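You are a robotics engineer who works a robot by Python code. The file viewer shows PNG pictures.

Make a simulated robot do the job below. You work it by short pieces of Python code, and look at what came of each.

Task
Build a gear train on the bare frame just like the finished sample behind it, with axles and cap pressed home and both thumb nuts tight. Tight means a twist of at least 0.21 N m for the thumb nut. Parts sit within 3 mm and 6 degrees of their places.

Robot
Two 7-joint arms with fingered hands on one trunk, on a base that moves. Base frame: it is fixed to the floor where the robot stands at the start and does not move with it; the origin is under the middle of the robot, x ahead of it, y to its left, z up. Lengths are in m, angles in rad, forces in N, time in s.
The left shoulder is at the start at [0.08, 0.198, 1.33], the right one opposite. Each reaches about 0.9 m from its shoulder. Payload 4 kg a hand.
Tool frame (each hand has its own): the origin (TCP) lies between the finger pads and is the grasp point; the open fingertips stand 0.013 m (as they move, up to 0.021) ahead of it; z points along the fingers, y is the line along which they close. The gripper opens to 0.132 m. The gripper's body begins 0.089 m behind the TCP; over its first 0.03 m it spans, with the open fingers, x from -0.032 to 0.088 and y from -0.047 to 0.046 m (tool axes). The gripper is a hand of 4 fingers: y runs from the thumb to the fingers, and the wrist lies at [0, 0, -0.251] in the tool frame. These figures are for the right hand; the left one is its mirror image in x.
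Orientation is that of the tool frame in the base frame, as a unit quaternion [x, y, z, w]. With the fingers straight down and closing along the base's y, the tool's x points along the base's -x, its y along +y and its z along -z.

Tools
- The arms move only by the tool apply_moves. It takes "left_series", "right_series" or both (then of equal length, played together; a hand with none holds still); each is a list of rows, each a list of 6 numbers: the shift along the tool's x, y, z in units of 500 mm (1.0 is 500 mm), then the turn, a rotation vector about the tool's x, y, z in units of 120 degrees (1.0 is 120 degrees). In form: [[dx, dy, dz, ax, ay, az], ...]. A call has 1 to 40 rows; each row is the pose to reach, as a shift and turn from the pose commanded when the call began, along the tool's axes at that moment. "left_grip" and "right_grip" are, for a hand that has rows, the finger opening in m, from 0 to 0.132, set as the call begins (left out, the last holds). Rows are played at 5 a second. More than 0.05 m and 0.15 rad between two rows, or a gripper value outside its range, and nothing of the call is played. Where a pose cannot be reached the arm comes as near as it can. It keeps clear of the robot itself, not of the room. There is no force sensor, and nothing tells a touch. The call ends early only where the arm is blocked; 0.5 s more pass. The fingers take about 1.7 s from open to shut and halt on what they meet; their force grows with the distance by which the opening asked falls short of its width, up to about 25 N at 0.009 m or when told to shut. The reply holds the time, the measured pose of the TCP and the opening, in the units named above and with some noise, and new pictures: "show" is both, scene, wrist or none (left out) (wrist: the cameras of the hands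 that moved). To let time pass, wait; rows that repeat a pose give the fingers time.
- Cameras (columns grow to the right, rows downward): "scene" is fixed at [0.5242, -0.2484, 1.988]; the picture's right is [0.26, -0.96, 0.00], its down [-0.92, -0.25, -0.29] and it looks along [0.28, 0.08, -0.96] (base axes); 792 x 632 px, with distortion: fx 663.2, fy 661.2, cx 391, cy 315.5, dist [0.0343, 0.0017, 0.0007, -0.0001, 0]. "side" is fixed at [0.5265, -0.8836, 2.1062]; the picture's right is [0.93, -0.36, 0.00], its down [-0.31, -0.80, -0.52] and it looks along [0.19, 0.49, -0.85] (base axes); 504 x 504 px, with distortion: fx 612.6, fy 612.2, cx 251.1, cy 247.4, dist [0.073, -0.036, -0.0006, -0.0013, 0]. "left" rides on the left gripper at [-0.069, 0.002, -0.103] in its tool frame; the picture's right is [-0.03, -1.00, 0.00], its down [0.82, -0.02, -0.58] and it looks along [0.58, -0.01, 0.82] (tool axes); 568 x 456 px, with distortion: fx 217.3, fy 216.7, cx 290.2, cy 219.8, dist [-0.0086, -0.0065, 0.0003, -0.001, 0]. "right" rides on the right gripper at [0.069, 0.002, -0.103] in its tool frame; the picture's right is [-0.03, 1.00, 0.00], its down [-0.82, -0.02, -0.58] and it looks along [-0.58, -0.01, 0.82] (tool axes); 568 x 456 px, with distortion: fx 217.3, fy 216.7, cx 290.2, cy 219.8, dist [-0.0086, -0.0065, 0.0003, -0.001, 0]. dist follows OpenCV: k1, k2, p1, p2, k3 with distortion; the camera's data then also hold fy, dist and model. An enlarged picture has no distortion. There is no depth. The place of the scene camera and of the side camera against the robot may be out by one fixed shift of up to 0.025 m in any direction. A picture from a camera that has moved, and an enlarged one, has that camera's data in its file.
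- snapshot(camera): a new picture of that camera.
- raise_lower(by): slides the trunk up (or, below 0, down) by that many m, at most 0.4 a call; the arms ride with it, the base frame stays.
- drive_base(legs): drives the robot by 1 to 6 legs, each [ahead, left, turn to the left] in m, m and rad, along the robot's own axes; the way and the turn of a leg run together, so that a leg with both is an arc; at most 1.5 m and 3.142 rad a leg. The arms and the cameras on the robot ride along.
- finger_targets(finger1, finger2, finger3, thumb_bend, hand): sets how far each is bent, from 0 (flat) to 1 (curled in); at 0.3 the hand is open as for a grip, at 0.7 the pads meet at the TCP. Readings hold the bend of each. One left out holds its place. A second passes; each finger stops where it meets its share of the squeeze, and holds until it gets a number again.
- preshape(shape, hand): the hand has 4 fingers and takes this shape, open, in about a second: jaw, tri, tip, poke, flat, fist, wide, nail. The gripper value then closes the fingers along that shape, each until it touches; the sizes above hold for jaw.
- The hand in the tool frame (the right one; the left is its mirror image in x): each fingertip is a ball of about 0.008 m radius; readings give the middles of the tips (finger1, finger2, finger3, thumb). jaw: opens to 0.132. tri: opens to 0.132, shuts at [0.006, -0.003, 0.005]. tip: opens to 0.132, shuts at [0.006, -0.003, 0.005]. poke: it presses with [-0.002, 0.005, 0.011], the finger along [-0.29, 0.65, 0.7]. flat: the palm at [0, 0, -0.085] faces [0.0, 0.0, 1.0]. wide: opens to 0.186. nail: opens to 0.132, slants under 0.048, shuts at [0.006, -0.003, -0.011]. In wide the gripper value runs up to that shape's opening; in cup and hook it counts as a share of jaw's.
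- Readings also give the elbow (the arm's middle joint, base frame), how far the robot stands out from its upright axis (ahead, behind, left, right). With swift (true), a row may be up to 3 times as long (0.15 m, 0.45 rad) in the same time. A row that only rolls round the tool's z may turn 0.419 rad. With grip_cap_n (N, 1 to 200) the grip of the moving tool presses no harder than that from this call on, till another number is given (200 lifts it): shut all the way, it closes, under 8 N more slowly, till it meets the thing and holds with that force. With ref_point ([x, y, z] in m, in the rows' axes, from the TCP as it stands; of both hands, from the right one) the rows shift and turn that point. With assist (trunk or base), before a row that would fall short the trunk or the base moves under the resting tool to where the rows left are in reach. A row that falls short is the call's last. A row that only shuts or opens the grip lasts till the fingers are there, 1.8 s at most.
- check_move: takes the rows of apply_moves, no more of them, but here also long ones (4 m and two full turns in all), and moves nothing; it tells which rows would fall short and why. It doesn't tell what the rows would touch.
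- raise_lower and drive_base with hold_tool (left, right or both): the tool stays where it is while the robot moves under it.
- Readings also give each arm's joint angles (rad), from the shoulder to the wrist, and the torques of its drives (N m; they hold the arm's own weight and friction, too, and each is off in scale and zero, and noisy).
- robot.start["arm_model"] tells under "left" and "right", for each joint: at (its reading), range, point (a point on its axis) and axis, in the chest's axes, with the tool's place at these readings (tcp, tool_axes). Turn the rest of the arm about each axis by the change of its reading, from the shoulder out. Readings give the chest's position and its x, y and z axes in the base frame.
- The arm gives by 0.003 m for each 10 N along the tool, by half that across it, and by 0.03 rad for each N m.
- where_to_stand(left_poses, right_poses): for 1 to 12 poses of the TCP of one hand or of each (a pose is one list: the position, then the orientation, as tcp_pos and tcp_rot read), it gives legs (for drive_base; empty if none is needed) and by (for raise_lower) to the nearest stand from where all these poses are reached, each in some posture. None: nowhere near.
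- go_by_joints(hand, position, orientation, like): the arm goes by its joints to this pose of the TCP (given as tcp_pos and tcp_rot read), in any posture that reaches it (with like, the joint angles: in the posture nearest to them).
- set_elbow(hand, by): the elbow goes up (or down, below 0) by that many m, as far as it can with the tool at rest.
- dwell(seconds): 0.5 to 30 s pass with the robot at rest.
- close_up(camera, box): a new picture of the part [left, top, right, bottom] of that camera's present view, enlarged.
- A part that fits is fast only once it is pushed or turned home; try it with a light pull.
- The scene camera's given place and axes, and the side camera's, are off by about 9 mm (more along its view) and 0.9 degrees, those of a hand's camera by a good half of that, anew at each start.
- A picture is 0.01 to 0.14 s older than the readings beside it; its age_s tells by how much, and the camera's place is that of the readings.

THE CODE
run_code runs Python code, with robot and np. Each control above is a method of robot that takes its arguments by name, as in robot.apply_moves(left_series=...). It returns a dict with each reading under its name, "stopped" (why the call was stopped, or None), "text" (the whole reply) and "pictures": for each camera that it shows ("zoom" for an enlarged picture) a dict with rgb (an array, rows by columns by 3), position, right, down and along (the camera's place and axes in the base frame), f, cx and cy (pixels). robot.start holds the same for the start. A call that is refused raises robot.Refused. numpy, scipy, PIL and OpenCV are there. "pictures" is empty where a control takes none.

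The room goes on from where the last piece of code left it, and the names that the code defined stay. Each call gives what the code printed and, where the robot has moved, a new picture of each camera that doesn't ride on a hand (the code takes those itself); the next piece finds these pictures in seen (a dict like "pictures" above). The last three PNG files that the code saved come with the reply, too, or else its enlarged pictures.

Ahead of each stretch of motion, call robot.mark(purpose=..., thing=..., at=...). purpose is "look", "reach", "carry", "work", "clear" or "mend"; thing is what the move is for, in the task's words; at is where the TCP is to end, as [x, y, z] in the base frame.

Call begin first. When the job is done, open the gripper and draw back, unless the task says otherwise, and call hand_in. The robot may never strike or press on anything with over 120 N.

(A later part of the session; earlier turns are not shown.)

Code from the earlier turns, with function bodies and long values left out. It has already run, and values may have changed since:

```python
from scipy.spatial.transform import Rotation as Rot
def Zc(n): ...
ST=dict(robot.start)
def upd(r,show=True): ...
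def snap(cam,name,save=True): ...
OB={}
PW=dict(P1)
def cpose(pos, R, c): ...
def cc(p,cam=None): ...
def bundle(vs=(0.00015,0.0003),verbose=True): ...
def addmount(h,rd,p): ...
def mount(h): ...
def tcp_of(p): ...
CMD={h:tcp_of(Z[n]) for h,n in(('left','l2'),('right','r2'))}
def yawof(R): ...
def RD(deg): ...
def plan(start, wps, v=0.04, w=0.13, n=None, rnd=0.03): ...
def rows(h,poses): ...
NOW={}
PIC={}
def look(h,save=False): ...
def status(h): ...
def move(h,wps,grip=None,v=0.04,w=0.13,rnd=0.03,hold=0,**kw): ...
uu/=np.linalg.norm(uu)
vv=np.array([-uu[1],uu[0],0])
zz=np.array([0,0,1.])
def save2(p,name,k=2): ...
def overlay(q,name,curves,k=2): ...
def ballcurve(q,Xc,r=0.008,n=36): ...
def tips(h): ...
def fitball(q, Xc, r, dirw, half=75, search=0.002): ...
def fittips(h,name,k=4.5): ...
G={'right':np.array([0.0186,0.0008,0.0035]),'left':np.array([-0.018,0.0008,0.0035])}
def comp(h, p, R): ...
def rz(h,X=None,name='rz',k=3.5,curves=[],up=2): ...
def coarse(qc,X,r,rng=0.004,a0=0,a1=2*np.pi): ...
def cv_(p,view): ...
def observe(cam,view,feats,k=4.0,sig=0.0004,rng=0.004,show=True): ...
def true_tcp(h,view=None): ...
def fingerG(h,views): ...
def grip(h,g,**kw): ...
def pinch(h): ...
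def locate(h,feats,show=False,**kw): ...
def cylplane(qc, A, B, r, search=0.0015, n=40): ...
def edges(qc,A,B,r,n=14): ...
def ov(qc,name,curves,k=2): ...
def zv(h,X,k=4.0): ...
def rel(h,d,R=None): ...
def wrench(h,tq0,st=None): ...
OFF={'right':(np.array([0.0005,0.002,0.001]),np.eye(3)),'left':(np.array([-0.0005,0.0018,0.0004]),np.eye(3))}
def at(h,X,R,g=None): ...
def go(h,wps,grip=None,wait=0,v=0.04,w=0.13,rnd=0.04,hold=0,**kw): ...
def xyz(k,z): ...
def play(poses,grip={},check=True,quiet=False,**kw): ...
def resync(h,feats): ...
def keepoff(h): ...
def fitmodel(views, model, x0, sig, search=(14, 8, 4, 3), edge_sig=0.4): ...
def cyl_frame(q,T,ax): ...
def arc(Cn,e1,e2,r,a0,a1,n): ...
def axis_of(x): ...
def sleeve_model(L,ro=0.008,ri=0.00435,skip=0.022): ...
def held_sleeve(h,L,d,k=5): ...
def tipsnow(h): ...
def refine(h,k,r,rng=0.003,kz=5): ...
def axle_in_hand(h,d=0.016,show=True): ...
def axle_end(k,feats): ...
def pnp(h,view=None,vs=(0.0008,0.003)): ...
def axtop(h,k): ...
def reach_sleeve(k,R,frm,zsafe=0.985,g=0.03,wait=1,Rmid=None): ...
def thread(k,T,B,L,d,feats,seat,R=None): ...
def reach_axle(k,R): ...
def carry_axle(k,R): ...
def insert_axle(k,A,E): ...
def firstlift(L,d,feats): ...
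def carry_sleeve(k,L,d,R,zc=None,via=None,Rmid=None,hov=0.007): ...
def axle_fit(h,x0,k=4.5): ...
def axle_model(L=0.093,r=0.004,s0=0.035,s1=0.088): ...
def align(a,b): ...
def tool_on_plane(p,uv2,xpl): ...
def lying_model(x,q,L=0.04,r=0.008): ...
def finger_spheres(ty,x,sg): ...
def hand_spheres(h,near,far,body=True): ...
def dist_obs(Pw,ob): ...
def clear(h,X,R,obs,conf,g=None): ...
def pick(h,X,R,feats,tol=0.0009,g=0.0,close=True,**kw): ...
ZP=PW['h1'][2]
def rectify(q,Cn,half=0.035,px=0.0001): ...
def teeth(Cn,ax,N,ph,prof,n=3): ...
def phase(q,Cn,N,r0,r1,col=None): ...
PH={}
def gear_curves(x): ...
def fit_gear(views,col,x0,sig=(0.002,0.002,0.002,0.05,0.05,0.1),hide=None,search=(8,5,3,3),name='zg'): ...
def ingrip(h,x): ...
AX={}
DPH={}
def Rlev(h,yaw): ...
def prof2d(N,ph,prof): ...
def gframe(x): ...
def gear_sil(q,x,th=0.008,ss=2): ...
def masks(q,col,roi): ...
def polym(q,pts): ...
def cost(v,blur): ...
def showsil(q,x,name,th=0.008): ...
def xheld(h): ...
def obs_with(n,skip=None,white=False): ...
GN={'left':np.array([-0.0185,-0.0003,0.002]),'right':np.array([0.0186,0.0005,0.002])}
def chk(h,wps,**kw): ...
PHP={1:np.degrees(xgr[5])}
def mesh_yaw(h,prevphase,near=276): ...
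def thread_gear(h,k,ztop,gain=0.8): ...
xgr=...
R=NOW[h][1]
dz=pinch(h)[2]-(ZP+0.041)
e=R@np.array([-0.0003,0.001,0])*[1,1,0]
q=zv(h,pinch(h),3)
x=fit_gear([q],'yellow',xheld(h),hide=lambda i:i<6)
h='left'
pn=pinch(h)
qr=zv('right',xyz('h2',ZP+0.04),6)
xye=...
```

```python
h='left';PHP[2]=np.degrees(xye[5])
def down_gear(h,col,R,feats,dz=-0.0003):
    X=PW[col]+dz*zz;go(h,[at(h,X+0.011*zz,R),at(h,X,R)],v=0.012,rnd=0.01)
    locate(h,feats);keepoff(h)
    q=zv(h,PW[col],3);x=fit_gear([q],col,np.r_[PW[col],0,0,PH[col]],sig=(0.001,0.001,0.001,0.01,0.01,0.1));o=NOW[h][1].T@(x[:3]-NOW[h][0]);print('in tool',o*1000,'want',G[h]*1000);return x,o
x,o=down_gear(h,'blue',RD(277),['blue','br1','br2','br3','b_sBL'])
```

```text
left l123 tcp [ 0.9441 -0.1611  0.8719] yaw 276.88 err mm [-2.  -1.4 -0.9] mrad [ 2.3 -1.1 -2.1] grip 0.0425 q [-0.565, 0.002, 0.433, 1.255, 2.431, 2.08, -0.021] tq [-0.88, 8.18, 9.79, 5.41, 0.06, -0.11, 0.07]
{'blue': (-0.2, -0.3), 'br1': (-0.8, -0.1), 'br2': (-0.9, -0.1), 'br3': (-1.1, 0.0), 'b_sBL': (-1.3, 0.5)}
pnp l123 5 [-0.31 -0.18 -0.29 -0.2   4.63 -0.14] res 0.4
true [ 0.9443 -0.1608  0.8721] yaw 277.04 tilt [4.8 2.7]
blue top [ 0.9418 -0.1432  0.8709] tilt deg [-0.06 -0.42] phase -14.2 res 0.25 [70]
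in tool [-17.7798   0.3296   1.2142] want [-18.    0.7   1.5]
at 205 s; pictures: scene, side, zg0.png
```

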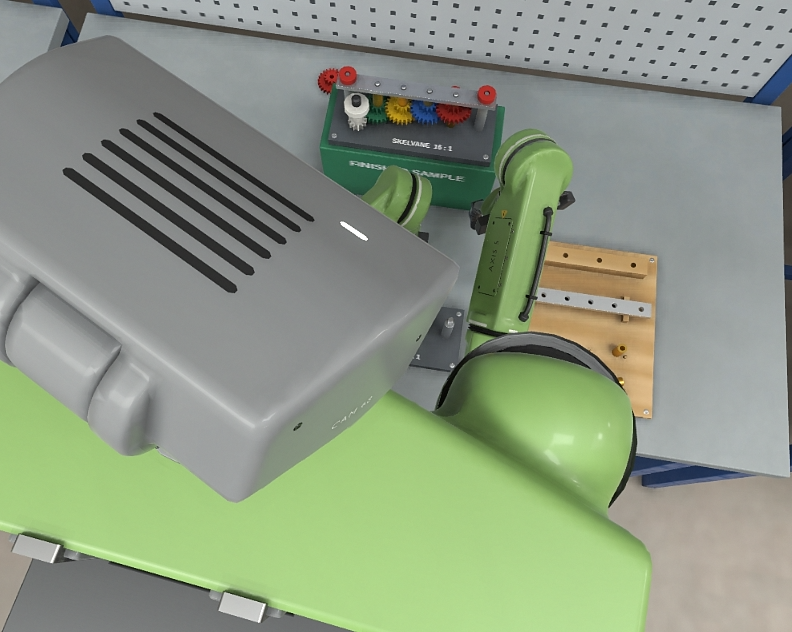

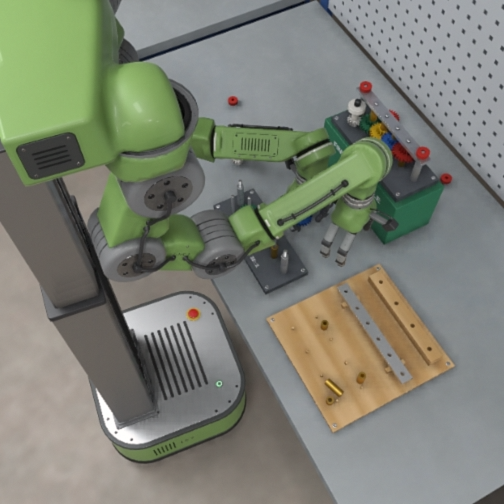

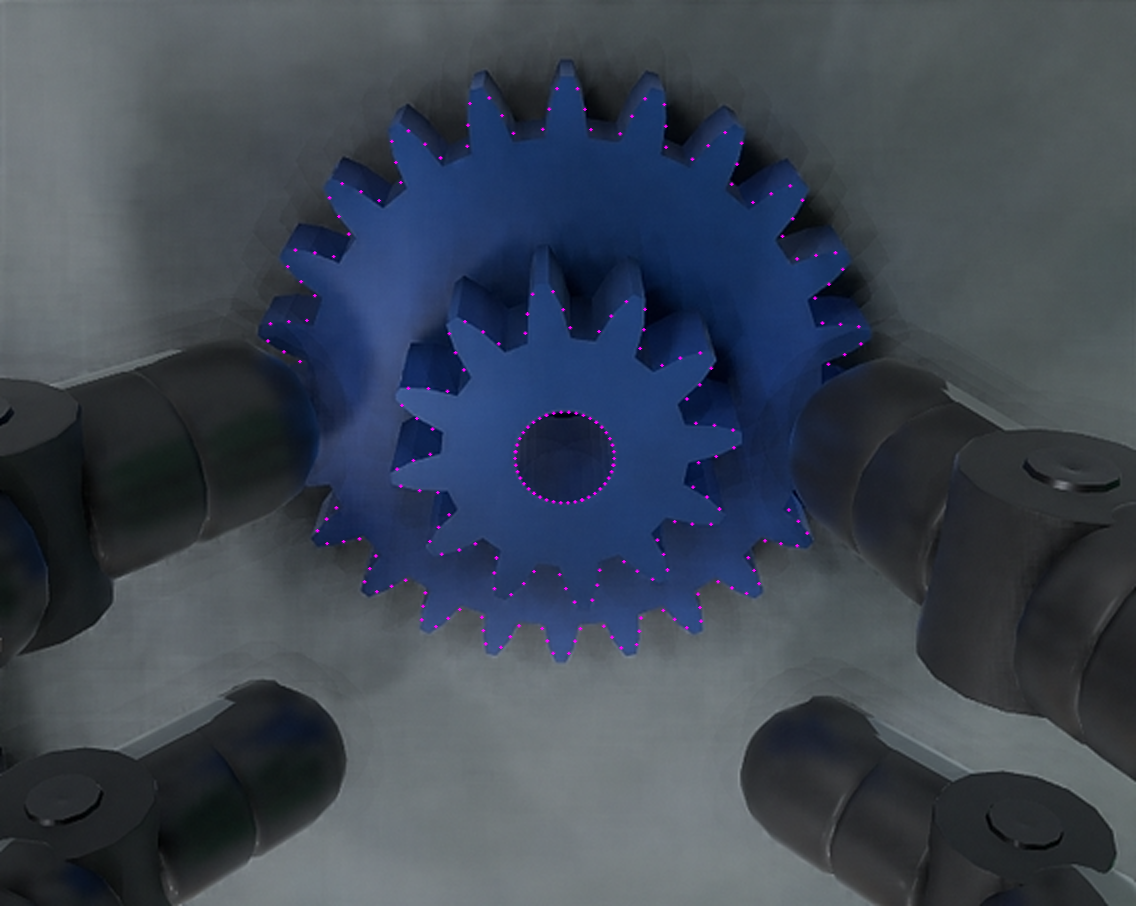

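```python
def take_gear(h,col,x,dest,g=0.021):
    DPH[h]=np.degrees(x[5])-yawof(NOW[h][1]);AX[h]=np.array([0,0,-1.]);G[h]=NOW[h][1].T@(x[:3]-NOW[h][0]);keepoff(h)
    grip(h,g,grip_cap_n=5);tipsnow(h)
    robot.mark(purpose='carry',thing=col+' gear',at=list(dest))
    play({h:[CMD[h]]*2+[rel(h,0.002*zz),rel(h,0.006*zz)]});tipsnow(h)
    q=zv(h,pinch(h),3);x0=xheld(h);x0[:3]=coarse(q,x0[:3],0.00435,0.003)
    ph,_=phase(q,x0[:3],12,0.0125,0.0145);x0[5]=ph
    x=fit_gear([q],col,x0);ingrip(h,x);return x
h='left';x=take_gear(h,'blue',x,at(h,xyz('h3',ZP+0.05),RD(276))[0]);print(mesh_yaw(h,PHP[2]))
```

```text
left l124 tcp [ 0.9438 -0.1608  0.8722] yaw 276.86 err mm [-2.3 -1.1 -0.7] mrad [ 2.  -2.  -2.4] grip 0.0235 q [-0.565, 0.0, 0.435, 1.257, 2.431, 2.08, -0.021] tq [-1.09, 8.46, 9.69, 4.93, -0.11, 0.04, 0.01]
206.4 0.0235 [0.62, 0.69, 0.68, 0.62] [[-18.2, 20.9, 5.5], [17.8, 11.0, 2.4], [18.0, -12.1, 3.1], [-17.9, -19.7, 4.6]]
left l125 tcp [ 0.9429 -0.162   0.8781] yaw 276.83 err mm [-3.1 -2.3 -0.8] mrad [ 1.  -3.3 -2.9] grip 0.0238 q [-0.567, -0.007, 0.449, 1.267, 2.417, 2.107, -0.035] tq [-0.88, 8.96, 9.69, 5.31, -0.09, 0.0, 0.02]
207.6 0.0238 [0.62, 0.67, 0.67, 0.62] [[-18.2, 21.8, 4.6], [18.3, 12.6, 3.7], [17.8, -13.8, 3.5], [-17.9, -19.7, 4.6]]
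blue top [ 0.9389 -0.1446  0.8759] tilt deg [-0.09 -0.56] phase -9.9 res 0.25 [66]
in tool [-17.8    1.9    2.22] axis [ 0.51 -0.03] dph 13.3
271.22261658916136
at 208 s; pictures: scene, side, zg0.png
```

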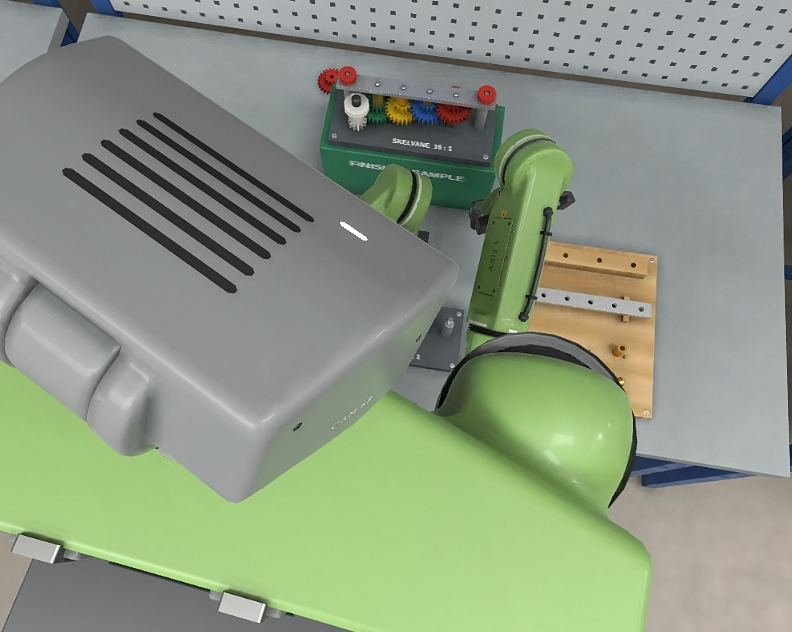

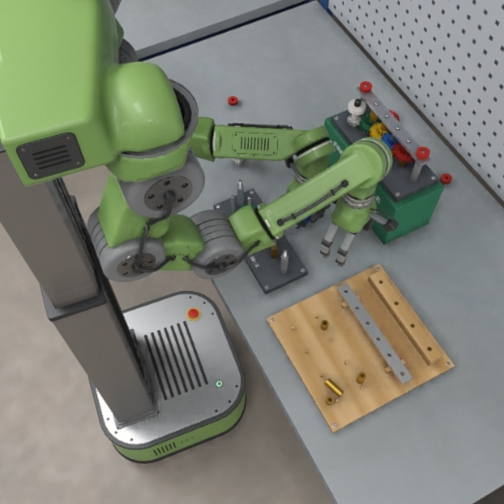

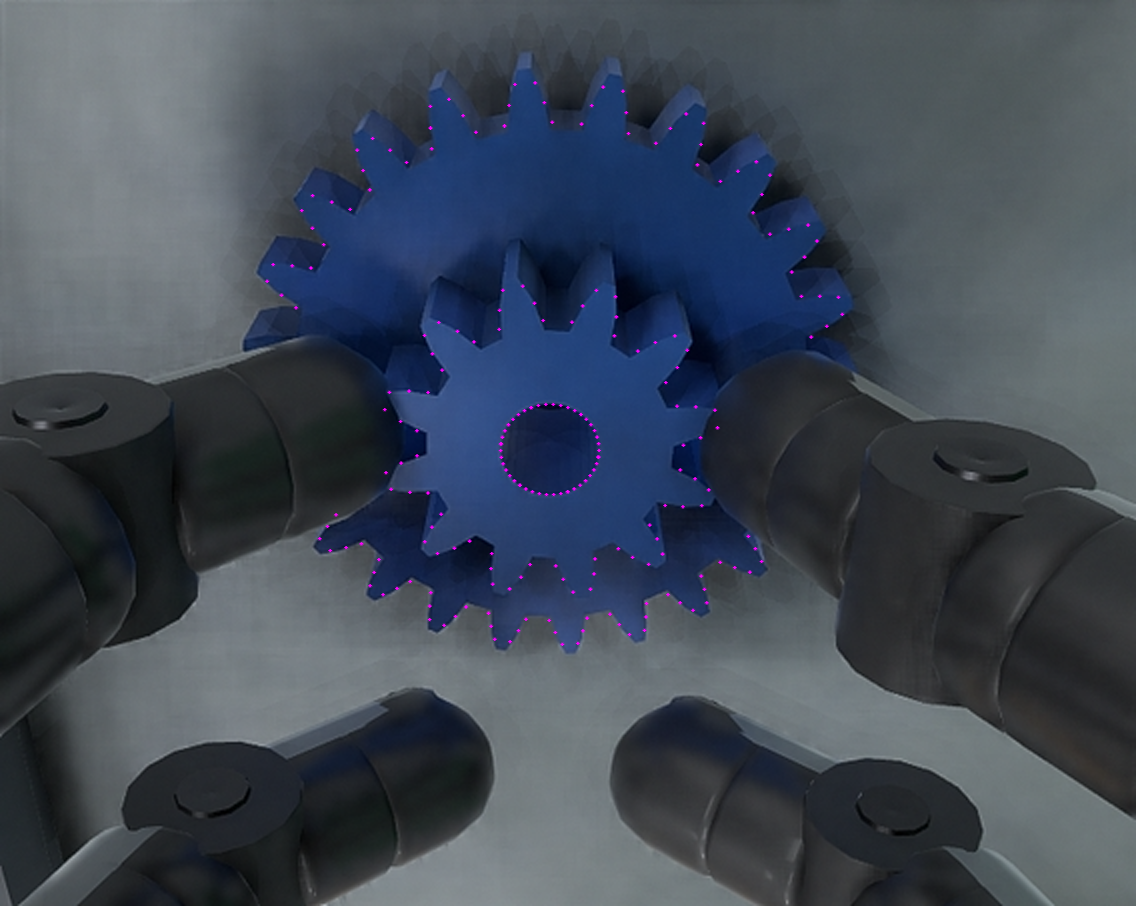

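```python
h='left';yw=mesh_yaw(h,PHP[2]);R=Rlev(h,yw);pn=pinch(h)
go(h,[at(h,xyz(pn,0.96),CMD[h][1]),at(h,xyz(pn+(PW['h3']-pn)*0.4,0.995),R),at(h,xyz('h3',0.995),R),at(h,xyz('h3',0.9484+0.027),R)],v=0.035,rnd=0.04);tipsnow(h)
save2(PIC[h],'L',2)
locate(h,['f_sBR','f_sFR','br1','br2','br3','sB','b_sBL','b_sFL','t2']);keepoff(h)
q=zv(h,pinch(h),3);x0=xheld(h);x0[:3]=coarse(q,x0[:3],0.00435,0.003);x=fit_gear([q],'blue',x0);ingrip(h,x)
q=zv(h,xyz('h2',ZP+0.04),4);xye=fit_gear([q],'yellow',xye,sig=(0.001,0.001,0.001,0.01,0.01,0.1),hide=lambda i:i<6,name='zh')
print((x[:3]-0.02*axis_of(x)-PW['t3'])*1000,(xye[:3]-PW['h2'])*1000,mesh_yaw(h,np.degrees(xye[5])))
```

```text
left l126 tcp [ 0.8333 -0.2085  0.98  ] yaw 271.44 err mm [-2.8 -3.2  1.5] mrad [-1.7 -0.7  3.8] grip 0.022 q [-0.84, -0.328, 0.838, 1.463, 2.103, 2.574, -0.176] tq [-0.37, 6.01, 10.11, 5.36, 0.09, -0.05, -0.01]
209.9 0.022 [0.62, 0.68, 0.67, 0.63] [[-18.0, 20.9, 4.4], [17.7, 12.3, 3.6], [17.8, -13.8, 3.5], [-17.9, -19.7, 4.6]]
{'f_sBR': (-0.2, -1.5), 'f_sFR': (-0.8, -1.5), 'br3': (0.2, -2.9), 'sB': (-0.4, -2.7)}
pnp l126 4 [ 0.28 -0.77  0.55  1.66  1.18 -0.16] res 0.4
true [ 0.8336 -0.208   0.979 ] yaw 271.49 tilt [ 2.3 -9. ]
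blue top [ 0.8315 -0.1896  0.976 ] tilt deg [0.98 0.56] phase -13.7 res 0.28 [66]
in tool [-18.43   1.71   2.86] axis [-0.01 -1.11] dph 14.8
yellow top [ 0.8264 -0.1488  0.9078] tilt deg [ 0.03 -0.03] phase -10.1 res 0.44 [70]
[0.4554 0.0116 7.6396] [ 0.3577  0.2323 39.5118] 269.6295550010584
at 210 s; pictures: scene, side, L.png, zg0.png, zh0.png
```

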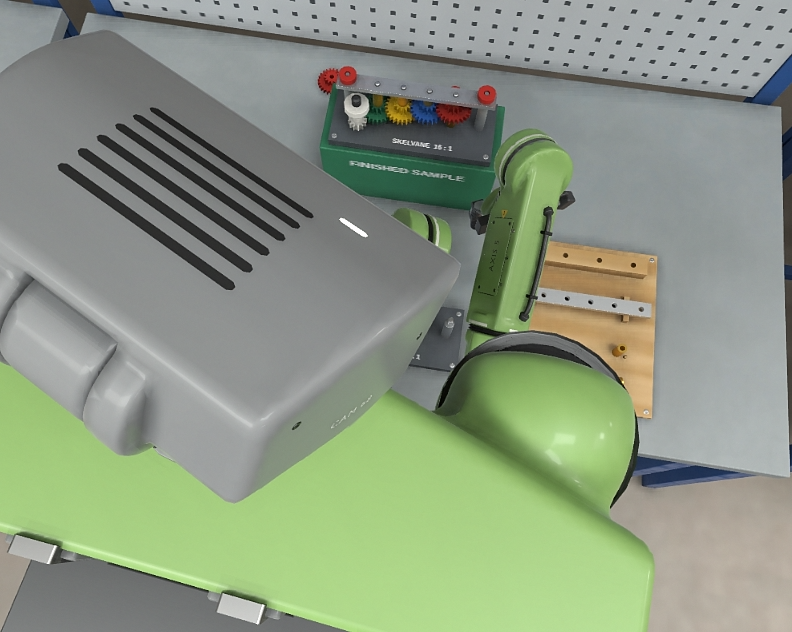

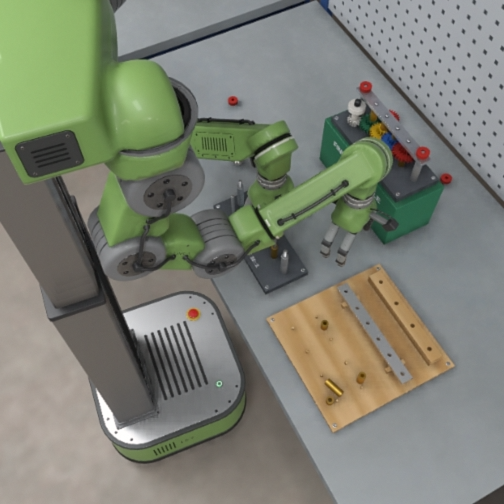

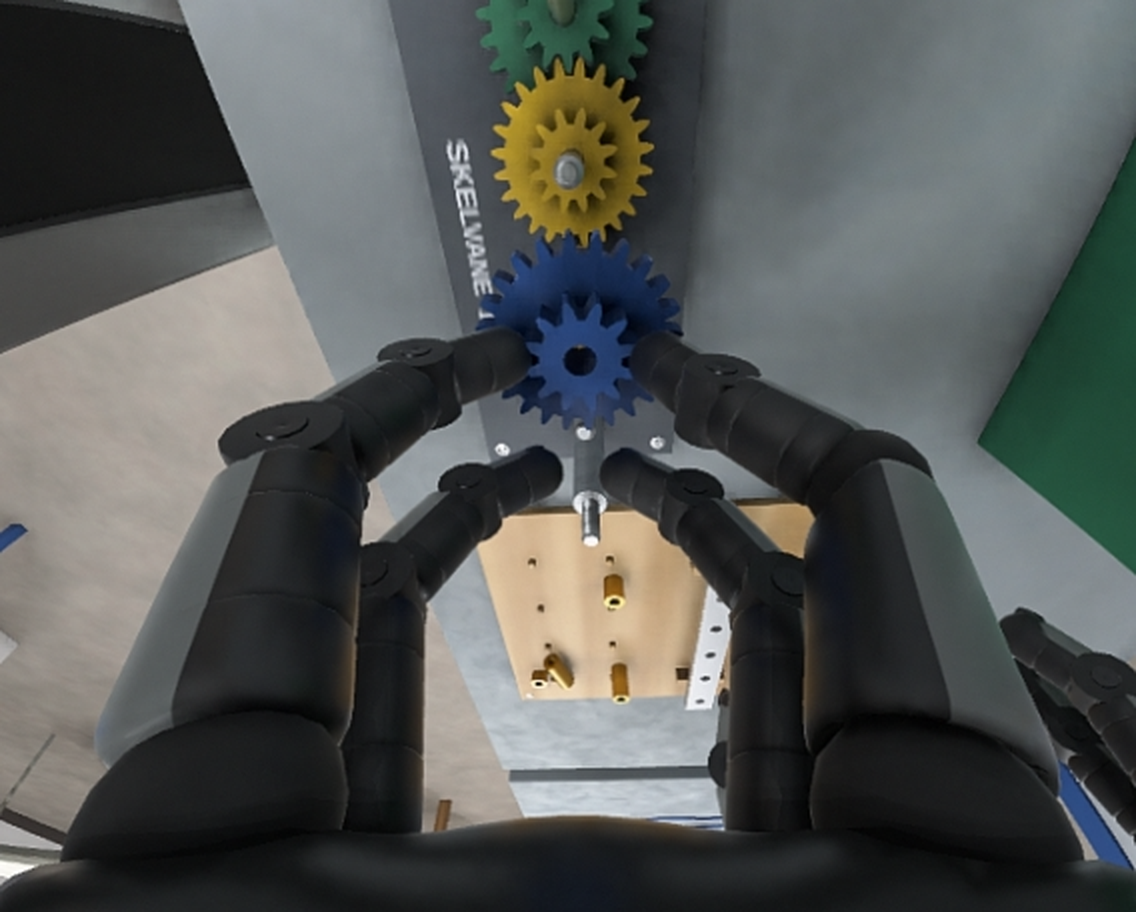

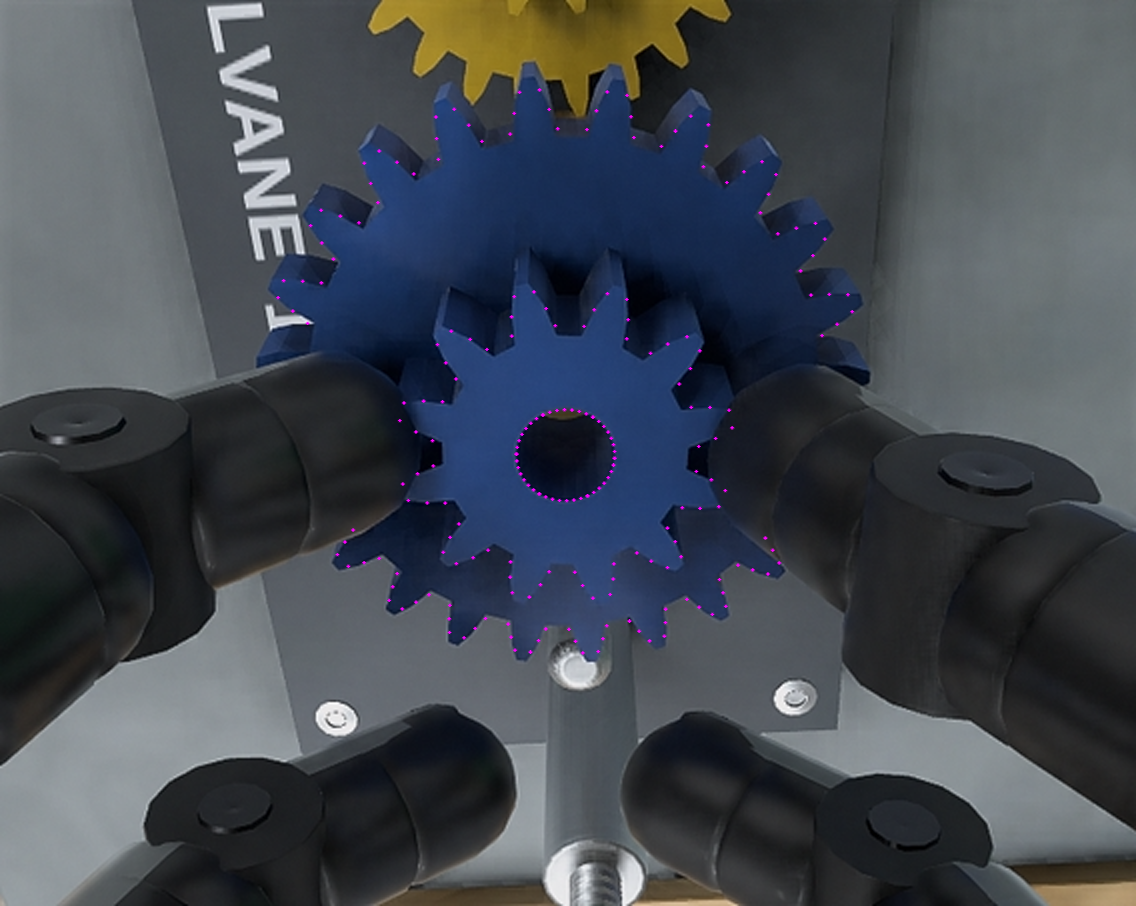

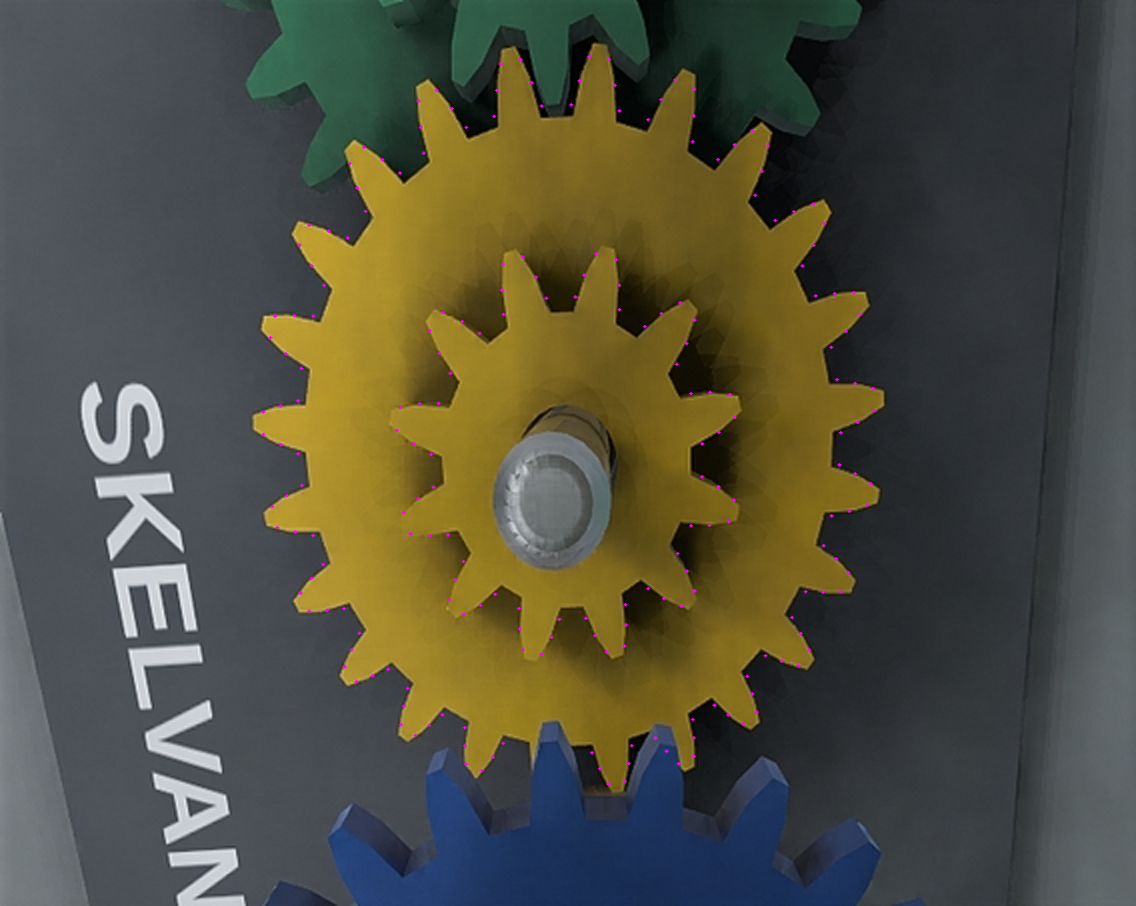

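```python
def about(h,pose,deg,g=None):
    P,R=pose;g=G[h] if g is None else g;Rn=Rot.from_euler('z',deg,degrees=True).as_matrix()@R;return P+R@g-Rn@g,Rn
def thread_gear(h,k,ztop,gain=0.8,turn=0):
    x0=xheld(h);B=x0[:3]-0.02*axis_of(x0);e=(PW[k]-B)*[gain,gain,0];g=B[2]-PW[k][2]
    ps=[rel(h,e-(g-0.004)*zz),rel(h,e-(g-0.001)*zz),rel(h,e-(g+0.003)*zz),rel(h,e-(g+0.009)*zz),rel(h,e-(g+0.016)*zz),rel(h,e-(g+0.023)*zz)]
    ps+=plan(ps[-1],[about(h,rel(h,e-(x0[2]-ztop)*zz),turn)],v=0.012);play({h:ps});tipsnow(h)
h='left';thread_gear(h,'t3',ZP+0.0625,turn=-1.5)
locate(h,['f_sBR','f_sFR','br1','br2','br3','sB']);keepoff(h)
q=zv(h,pinch(h),3);x=fit_gear([q],'blue',xheld(h),hide=lambda i:i<6);ingrip(h,x);print((x[:3]-PW['h3'])*1000)
q=zv(h,xyz('h2',ZP+0.04)+0.015*uu,4);save2(q,'zh0');print(mesh_yaw(h,np.degrees(xye[5])),yawof(NOW[h][1]))
```

```text
left l127 tcp [ 0.8329 -0.2076  0.9343] yaw 269.72 err mm [-2.3 -2.3  1. ] mrad [ 2.1 -6.2 -0. ] grip 0.0226 q [-0.843, -0.276, 0.665, 1.487, 2.248, 2.375, -0.058] tq [-0.31, 4.69, 8.16, 4.56, -0.5, -0.11, 0.05]
212.0 0.0226 [0.62, 0.68, 0.67, 0.63] [[-18.0, 20.9, 4.4], [18.2, 13.3, 4.3], [18.3, -14.9, 4.2], [-17.9, -19.7, 4.6]]
{'sB': (0.6, -0.4)}
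pnp l127 1 [-0.21 -0.05  0.05  0.31 -0.89  0.41] res 0.0
true [ 0.8326 -0.2075  0.9342] yaw 269.67 tilt [ 6.3 -6.6]
blue top [ 0.831  -0.1896  0.9319] tilt deg [1.16 2.15] phase 14.1 res 0.43 [56]
in tool [-17.99   1.73   2.13] axis [-1.78 -1.5 ] dph 14.5
[ 0.3096  0.2558 63.6711]
270.0059077129613 269.6700664567049
at 212 s; pictures: scene, side, zg0.png, zh0.png
```

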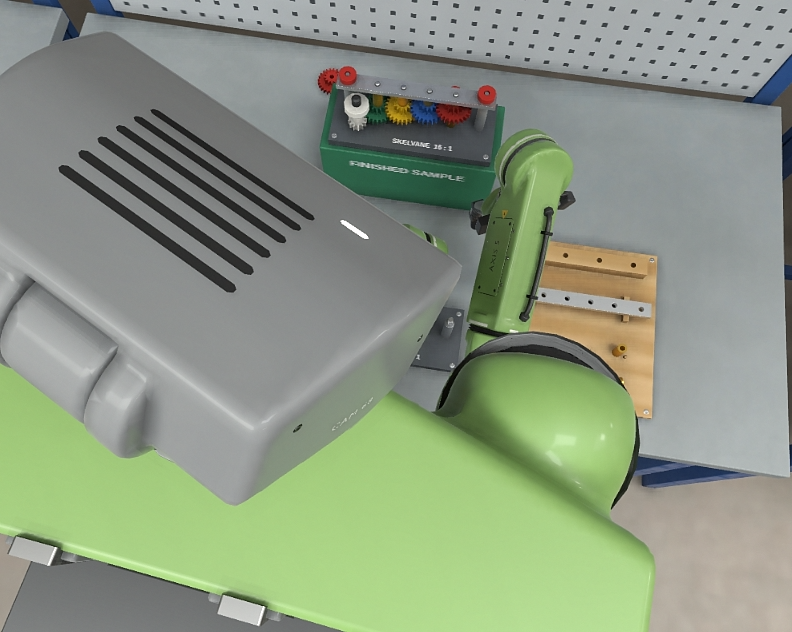

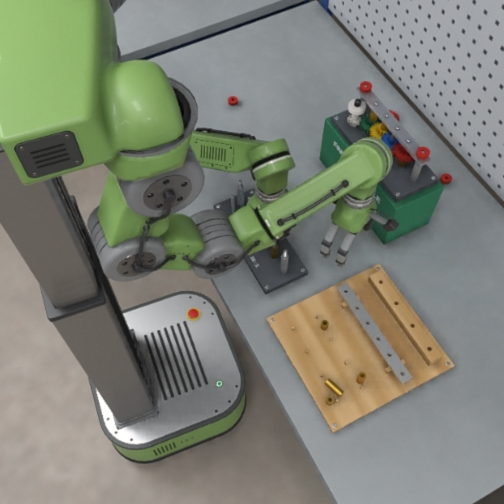

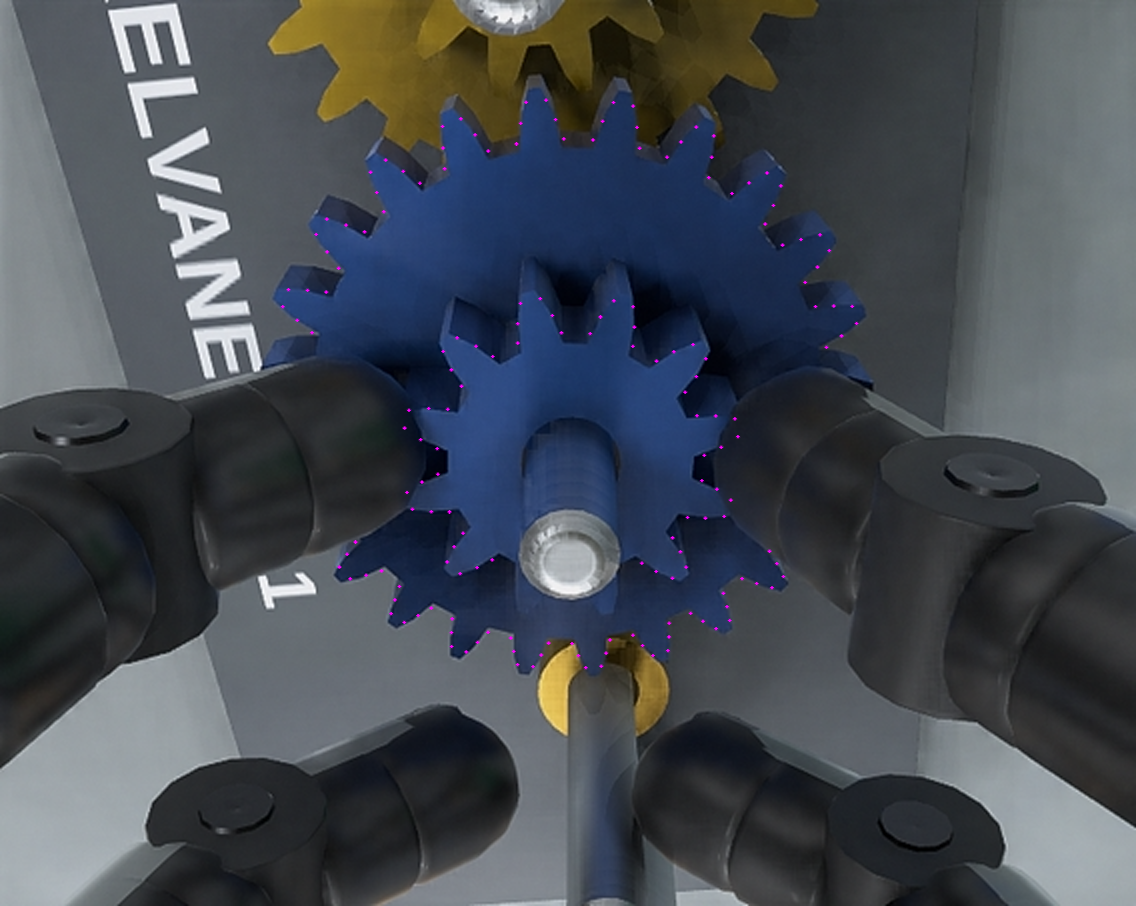

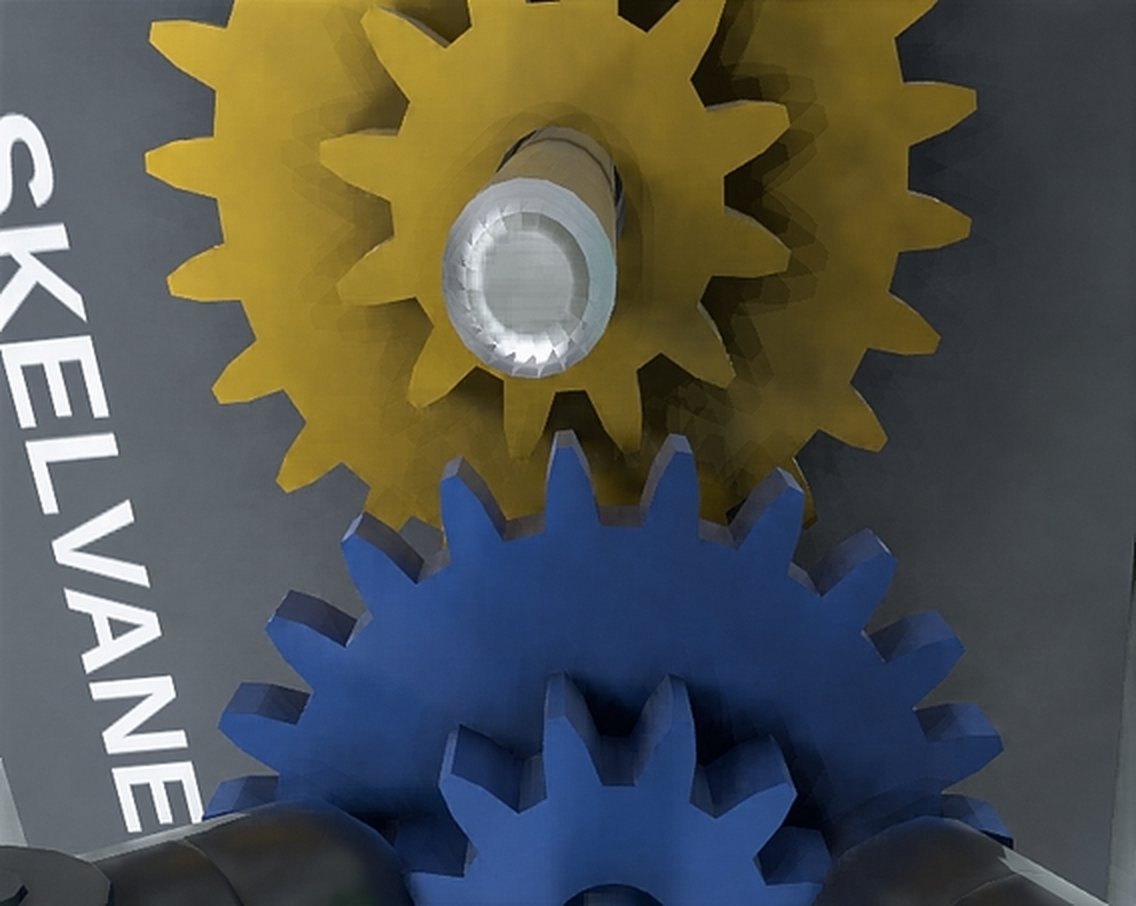

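```python
h='left';dz=pinch(h)[2]-(ZP+0.0515);e=np.array([-0.0002,-0.0005,0])
play({h:[rel(h,e-0.003*zz),rel(h,e-0.006*zz),rel(h,e-0.009*zz),rel(h,e-dz*zz)]});tipsnow(h)
locate(h,['f_sBR','f_sFR','br1','br2','br3','sB']);keepoff(h)
q=zv(h,pinch(h),3);x=fit_gear([q],'blue',xheld(h),hide=lambda i:i<6);ingrip(h,x);print((x[:3]-PW['h3'])*1000)
look('right');locate('right',['f_sBR','f_sBL','br1','br2','sB','b_sBL']);qr=zv('right',pinch(h),4);showsil(qr,x,'b')
```

```text
left l128 tcp [ 0.8329 -0.2079  0.922 ] yaw 269.69 err mm [-2.1 -2.2  0.9] mrad [ 3.3 -6.1 -0.5] grip 0.0224 q [-0.845, -0.264, 0.625, 1.485, 2.286, 2.32, -0.017] tq [-0.16, 4.59, 7.29, 4.12, -0.33, 0.07, 0.03]
213.3 0.0224 [0.62, 0.69, 0.67, 0.63] [[-18.0, 20.9, 4.4], [18.7, 10.9, 3.2], [17.7, -14.0, 3.1], [-17.9, -19.7, 4.6]]
{'f_sFR': (2.3, -1.6), 'sB': (0.7, -0.7)}
pnp l128 2 [-1.89 -1.82 -3.52  0.76 -0.13 -4.91] res 0.7
true [ 0.8309 -0.2044  0.9238] yaw 269.92 tilt [ 3.7 -5. ]
blue top [ 0.8294 -0.1864  0.9217] tilt deg [1.21 2.08] phase 14.6 res 0.41 [54]
in tool [-17.98   1.56   1.98] axis [-1.8  -1.42] dph 14.7
[-1.2781  3.4088 53.4113]
{'f_sBR': (1.1, 0.3), 'br1': (1.1, 0.0), 'br2': (1.0, 0.0), 'sB': (1.0, 0.1), 'b_sBL': (1.2, -0.0)}
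pnp r129 5 [ 0.77  0.36  0.55  0.02  1.26 -0.46] res 0.4
true [ 0.9609 -0.3209  1.0013] yaw 304.00 tilt [1.6 1.7]
at 213 s; pictures: scene, side, zg0.png, b.png
```

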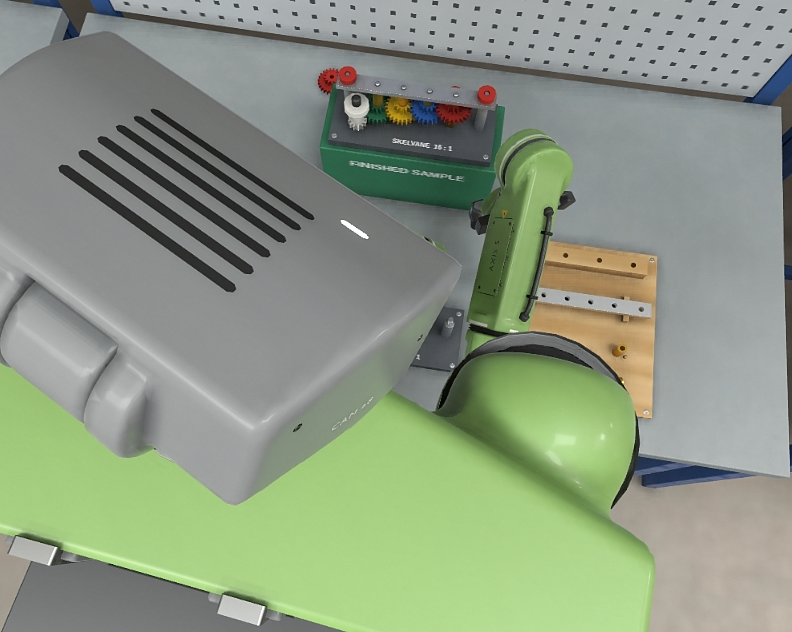

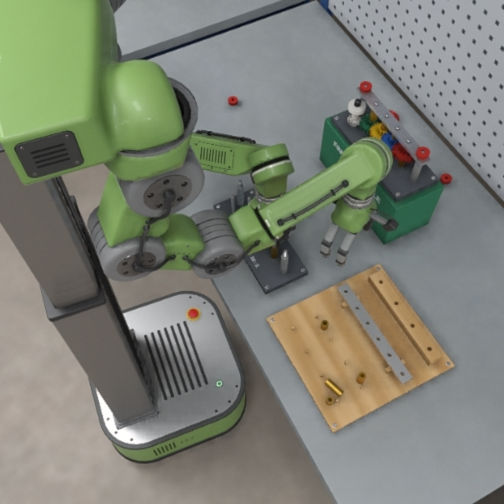

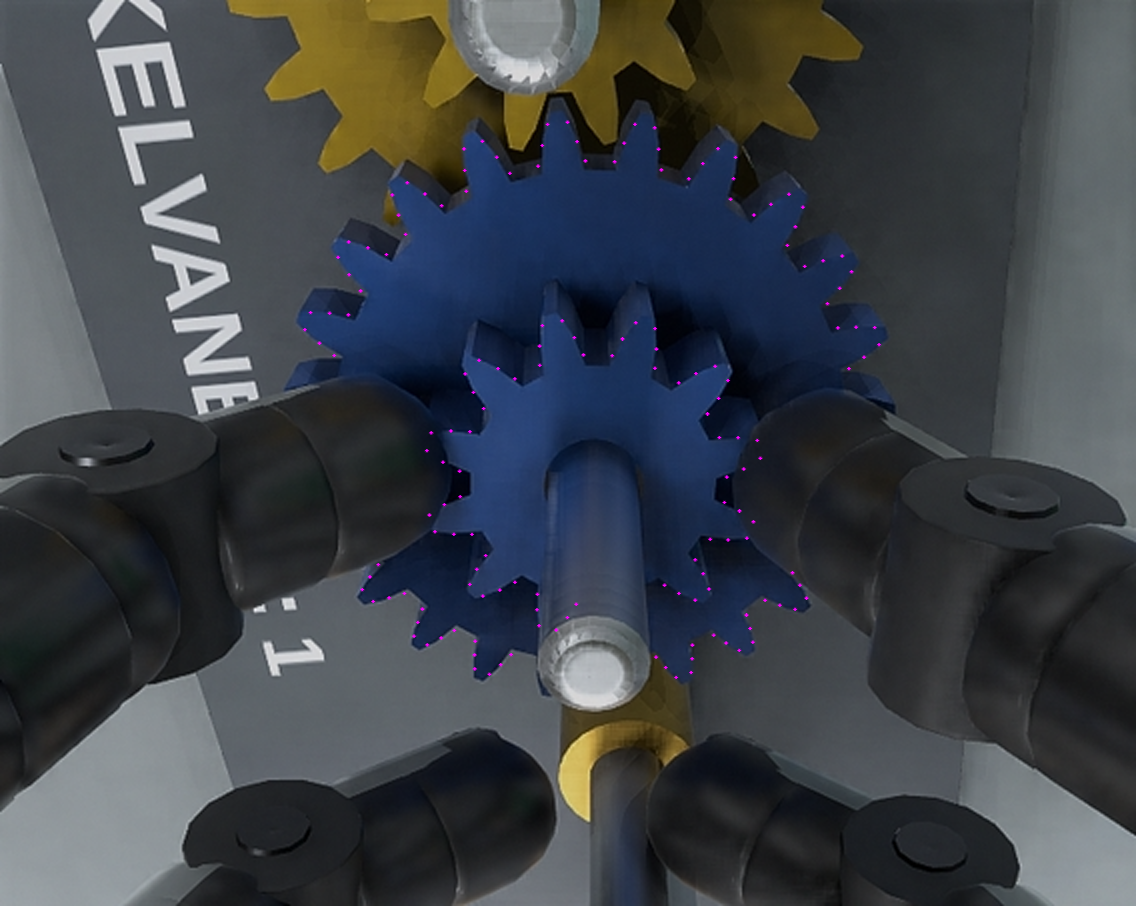

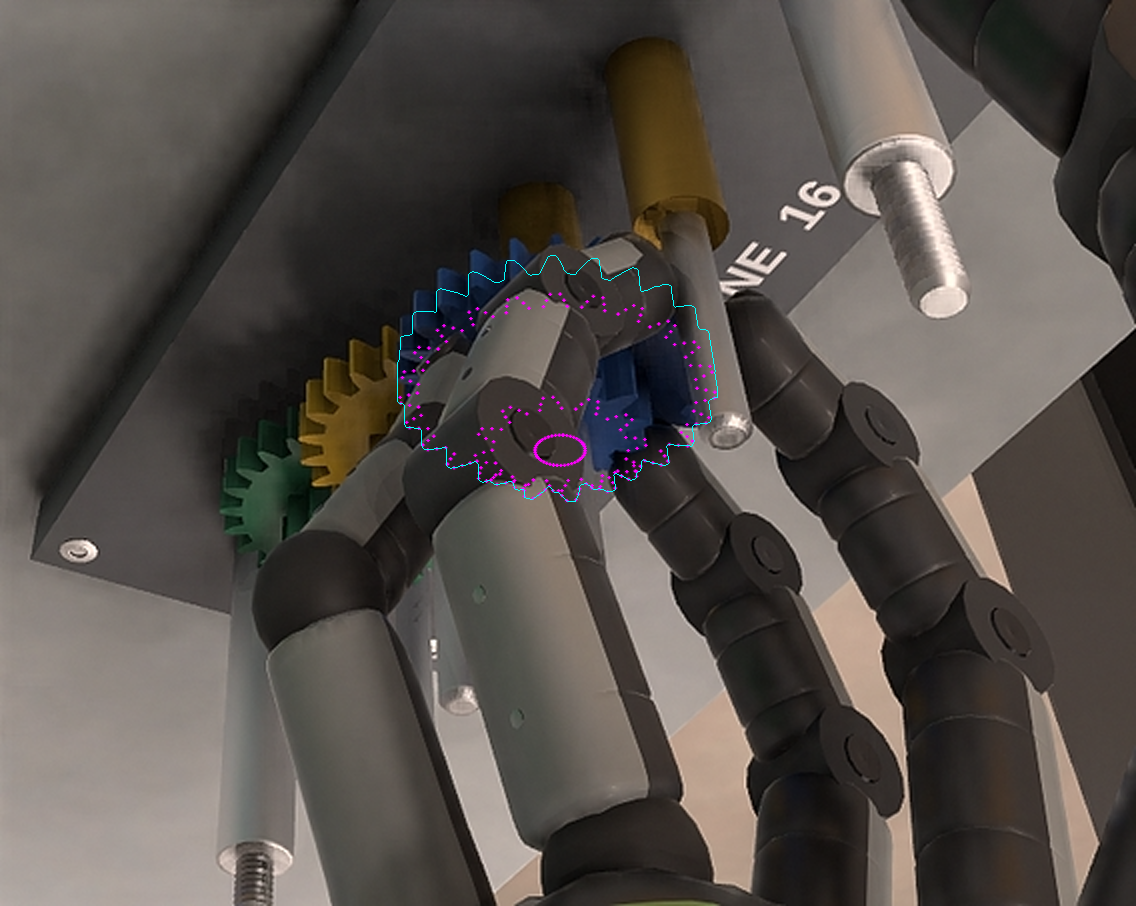

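```python
h='left';del OB[('f_sFR',h,PIC[h]['name'])];pnp(h);NOW[h]=true_tcp(h);keepoff(h);print(pinch(h)-PW['h3'],OFF[h][0])
print({k:v for k,v in ST.items() if 'chest' in k or 'base' in k or 'elbow' in k})
def emu(h,wps,D):
    ps=[];cur=CMD[h]
    ps=plan(cur,wps[:1],v=0.1,w=0.3)+plan(wps[0],[(P-np.array(D),R) for P,R in wps[1:]],v=0.12,w=0.35,rnd=0.02)
    t=robot.check_move(**{h+'_series':[[float(t) for t in r] for r in rows(h,ps)]})['text'].split('\n')[0];return len(ps),t[:170]
Rr=RD(272.6);up=rel(h,0.06*zz)
for D in ([0.08,0,0],[0.11,0,0],[0.11,0.06,0],[0.14,0.06,0],[0.11,0.06,-0.08],[0.14,0.12,0]):
    a=emu(h,[up,at(h,[1.1,0.15,1.05],Rr),at(h,xyz('red',0.95),Rr),at(h,PW['red'],Rr)],D)
    b=emu(h,[up,at(h,[1.1,0.15,1.05],Rr),at(h,[0.98,-0.1,1.0],Rr),at(h,xyz('h4',0.99),Rr),at(h,xyz('h4',ZP+0.06),Rr)],D)
    c=emu(h,[up,at(h,[1.1,0.15,1.05],Rr),at(h,[0.95,0.0,1.03],Rr),at(h,xyz('pin',1.02),Rr),at(h,xyz('pin',ZP+0.06),Rr)],D)
    print(D,'\n red',a,'\n h4',b,'\n pin',c)
```

```text
pnp l128 1 [-0.25 -0.1   0.08  0.6  -1.07  0.5 ] res 0.0
[ 0.0004 -0.0001  0.0515] [-0.0024 -0.0021  0.0008]
{'left_elbow': [0.6268, 0.0225, 1.1279], 'right_elbow': [0.662, -0.3359, 1.1731], 'chest position': [0.5154, -0.1405, 1.4313], 'chest axes': [[1.0, 0.0013, -0.0014], [-0.0013, 1.0, 0.0009], [0.0014, -0.0009, 1.0]]}
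[0.08, 0, 0] 
 red (9, 'left hand would fall short: row 8, 9 (row 8: the arm is stretched; short by 0.03 m and 0.0 rad; the last pose is in reach with the trunk moved by -0.15 m; with assist the') 
 h4 (11, 'left hand would fall short: row 11 (row 11: the arm would meet the other arm; short by 0.009 m and 0.0 rad; the last pose is in reach with the trunk moved by -0.05 m; wit') 
 pin (11, 'every row is in reach')
[0.11, 0, 0] 
 red (9, 'left hand would fall short: row 9 (row 9: the arm is stretched; short by 0.031 m and 0.0 rad; the last pose is in reach with the trunk moved by -0.05 m; with assist the r') 
 h4 (11, 'left hand would fall short: row 11 (row 11: the arm would meet the other arm; short by 0.016 m and 0.0 rad; the last pose is in reach with the trunk moved by -0.05 m; wit') 
 pin (11, 'every row is in reach')
[0.11, 0.06, 0] 
 red (9, 'left hand would fall short: row 8, 9 (row 8: the arm is stretched; short by 0.004 m and 0.0 rad; the last pose is in reach with the trunk moved by -0.05 m; with assist th') 
 h4 (11, 'left hand would fall short: row 9, 10, 11 (row 9: the arm would meet the other arm; short by 0.021 m and 0.0 rad; no clear posture reaches the last pose from here; it doe') 
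 pin (10, 'every row is in reach')
[0.14, 0.06, 0] 
 red (9, 'every row is in reach') 
 h4 (11, 'left hand would fall short: row 9, 10, 11 (row 9: the arm would meet the other arm; short by 0.023 m and 0.0 rad; no clear posture reaches the last pose from here; it doe') 
 pin (10, 'every row is in reach')
[0.11, 0.06, -0.08] 
 red (9, 'left hand would fall short: row 5 (row 5: joint 3, 6 at its end (1 is at the shoulder); short by 0.025 m and 0.0 rad; another posture of the arm reaches the last pose; wi') 
 h4 (11, 'left hand would fall short: row 5, 6, 7, 9, 10, 11 (row 5: joint 3, 6 at its end (1 is at the shoulder); short by 0.025 m and 0.0 rad; no clear posture reaches the last p') 
 pin (11, 'left hand would fall short: row 6, 7, 8, 9 (row 6: joint 3, 6 at its end (1 is at the shoulder); short by 0.037 m and 0.0 rad; another posture of the arm reaches the last')
[0.14, 0.12, 0] 
 red (8, 'every row is in reach') 
 h4 (10, 'left hand would fall short: row 8, 9, 10 (row 8: the arm would meet the other arm; short by 0.111 m and 0.0 rad; no clear posture reaches the last pose from here; it does') 
 pin (10, 'every row is in reach')
at 213 s; pictures: scene, side
```

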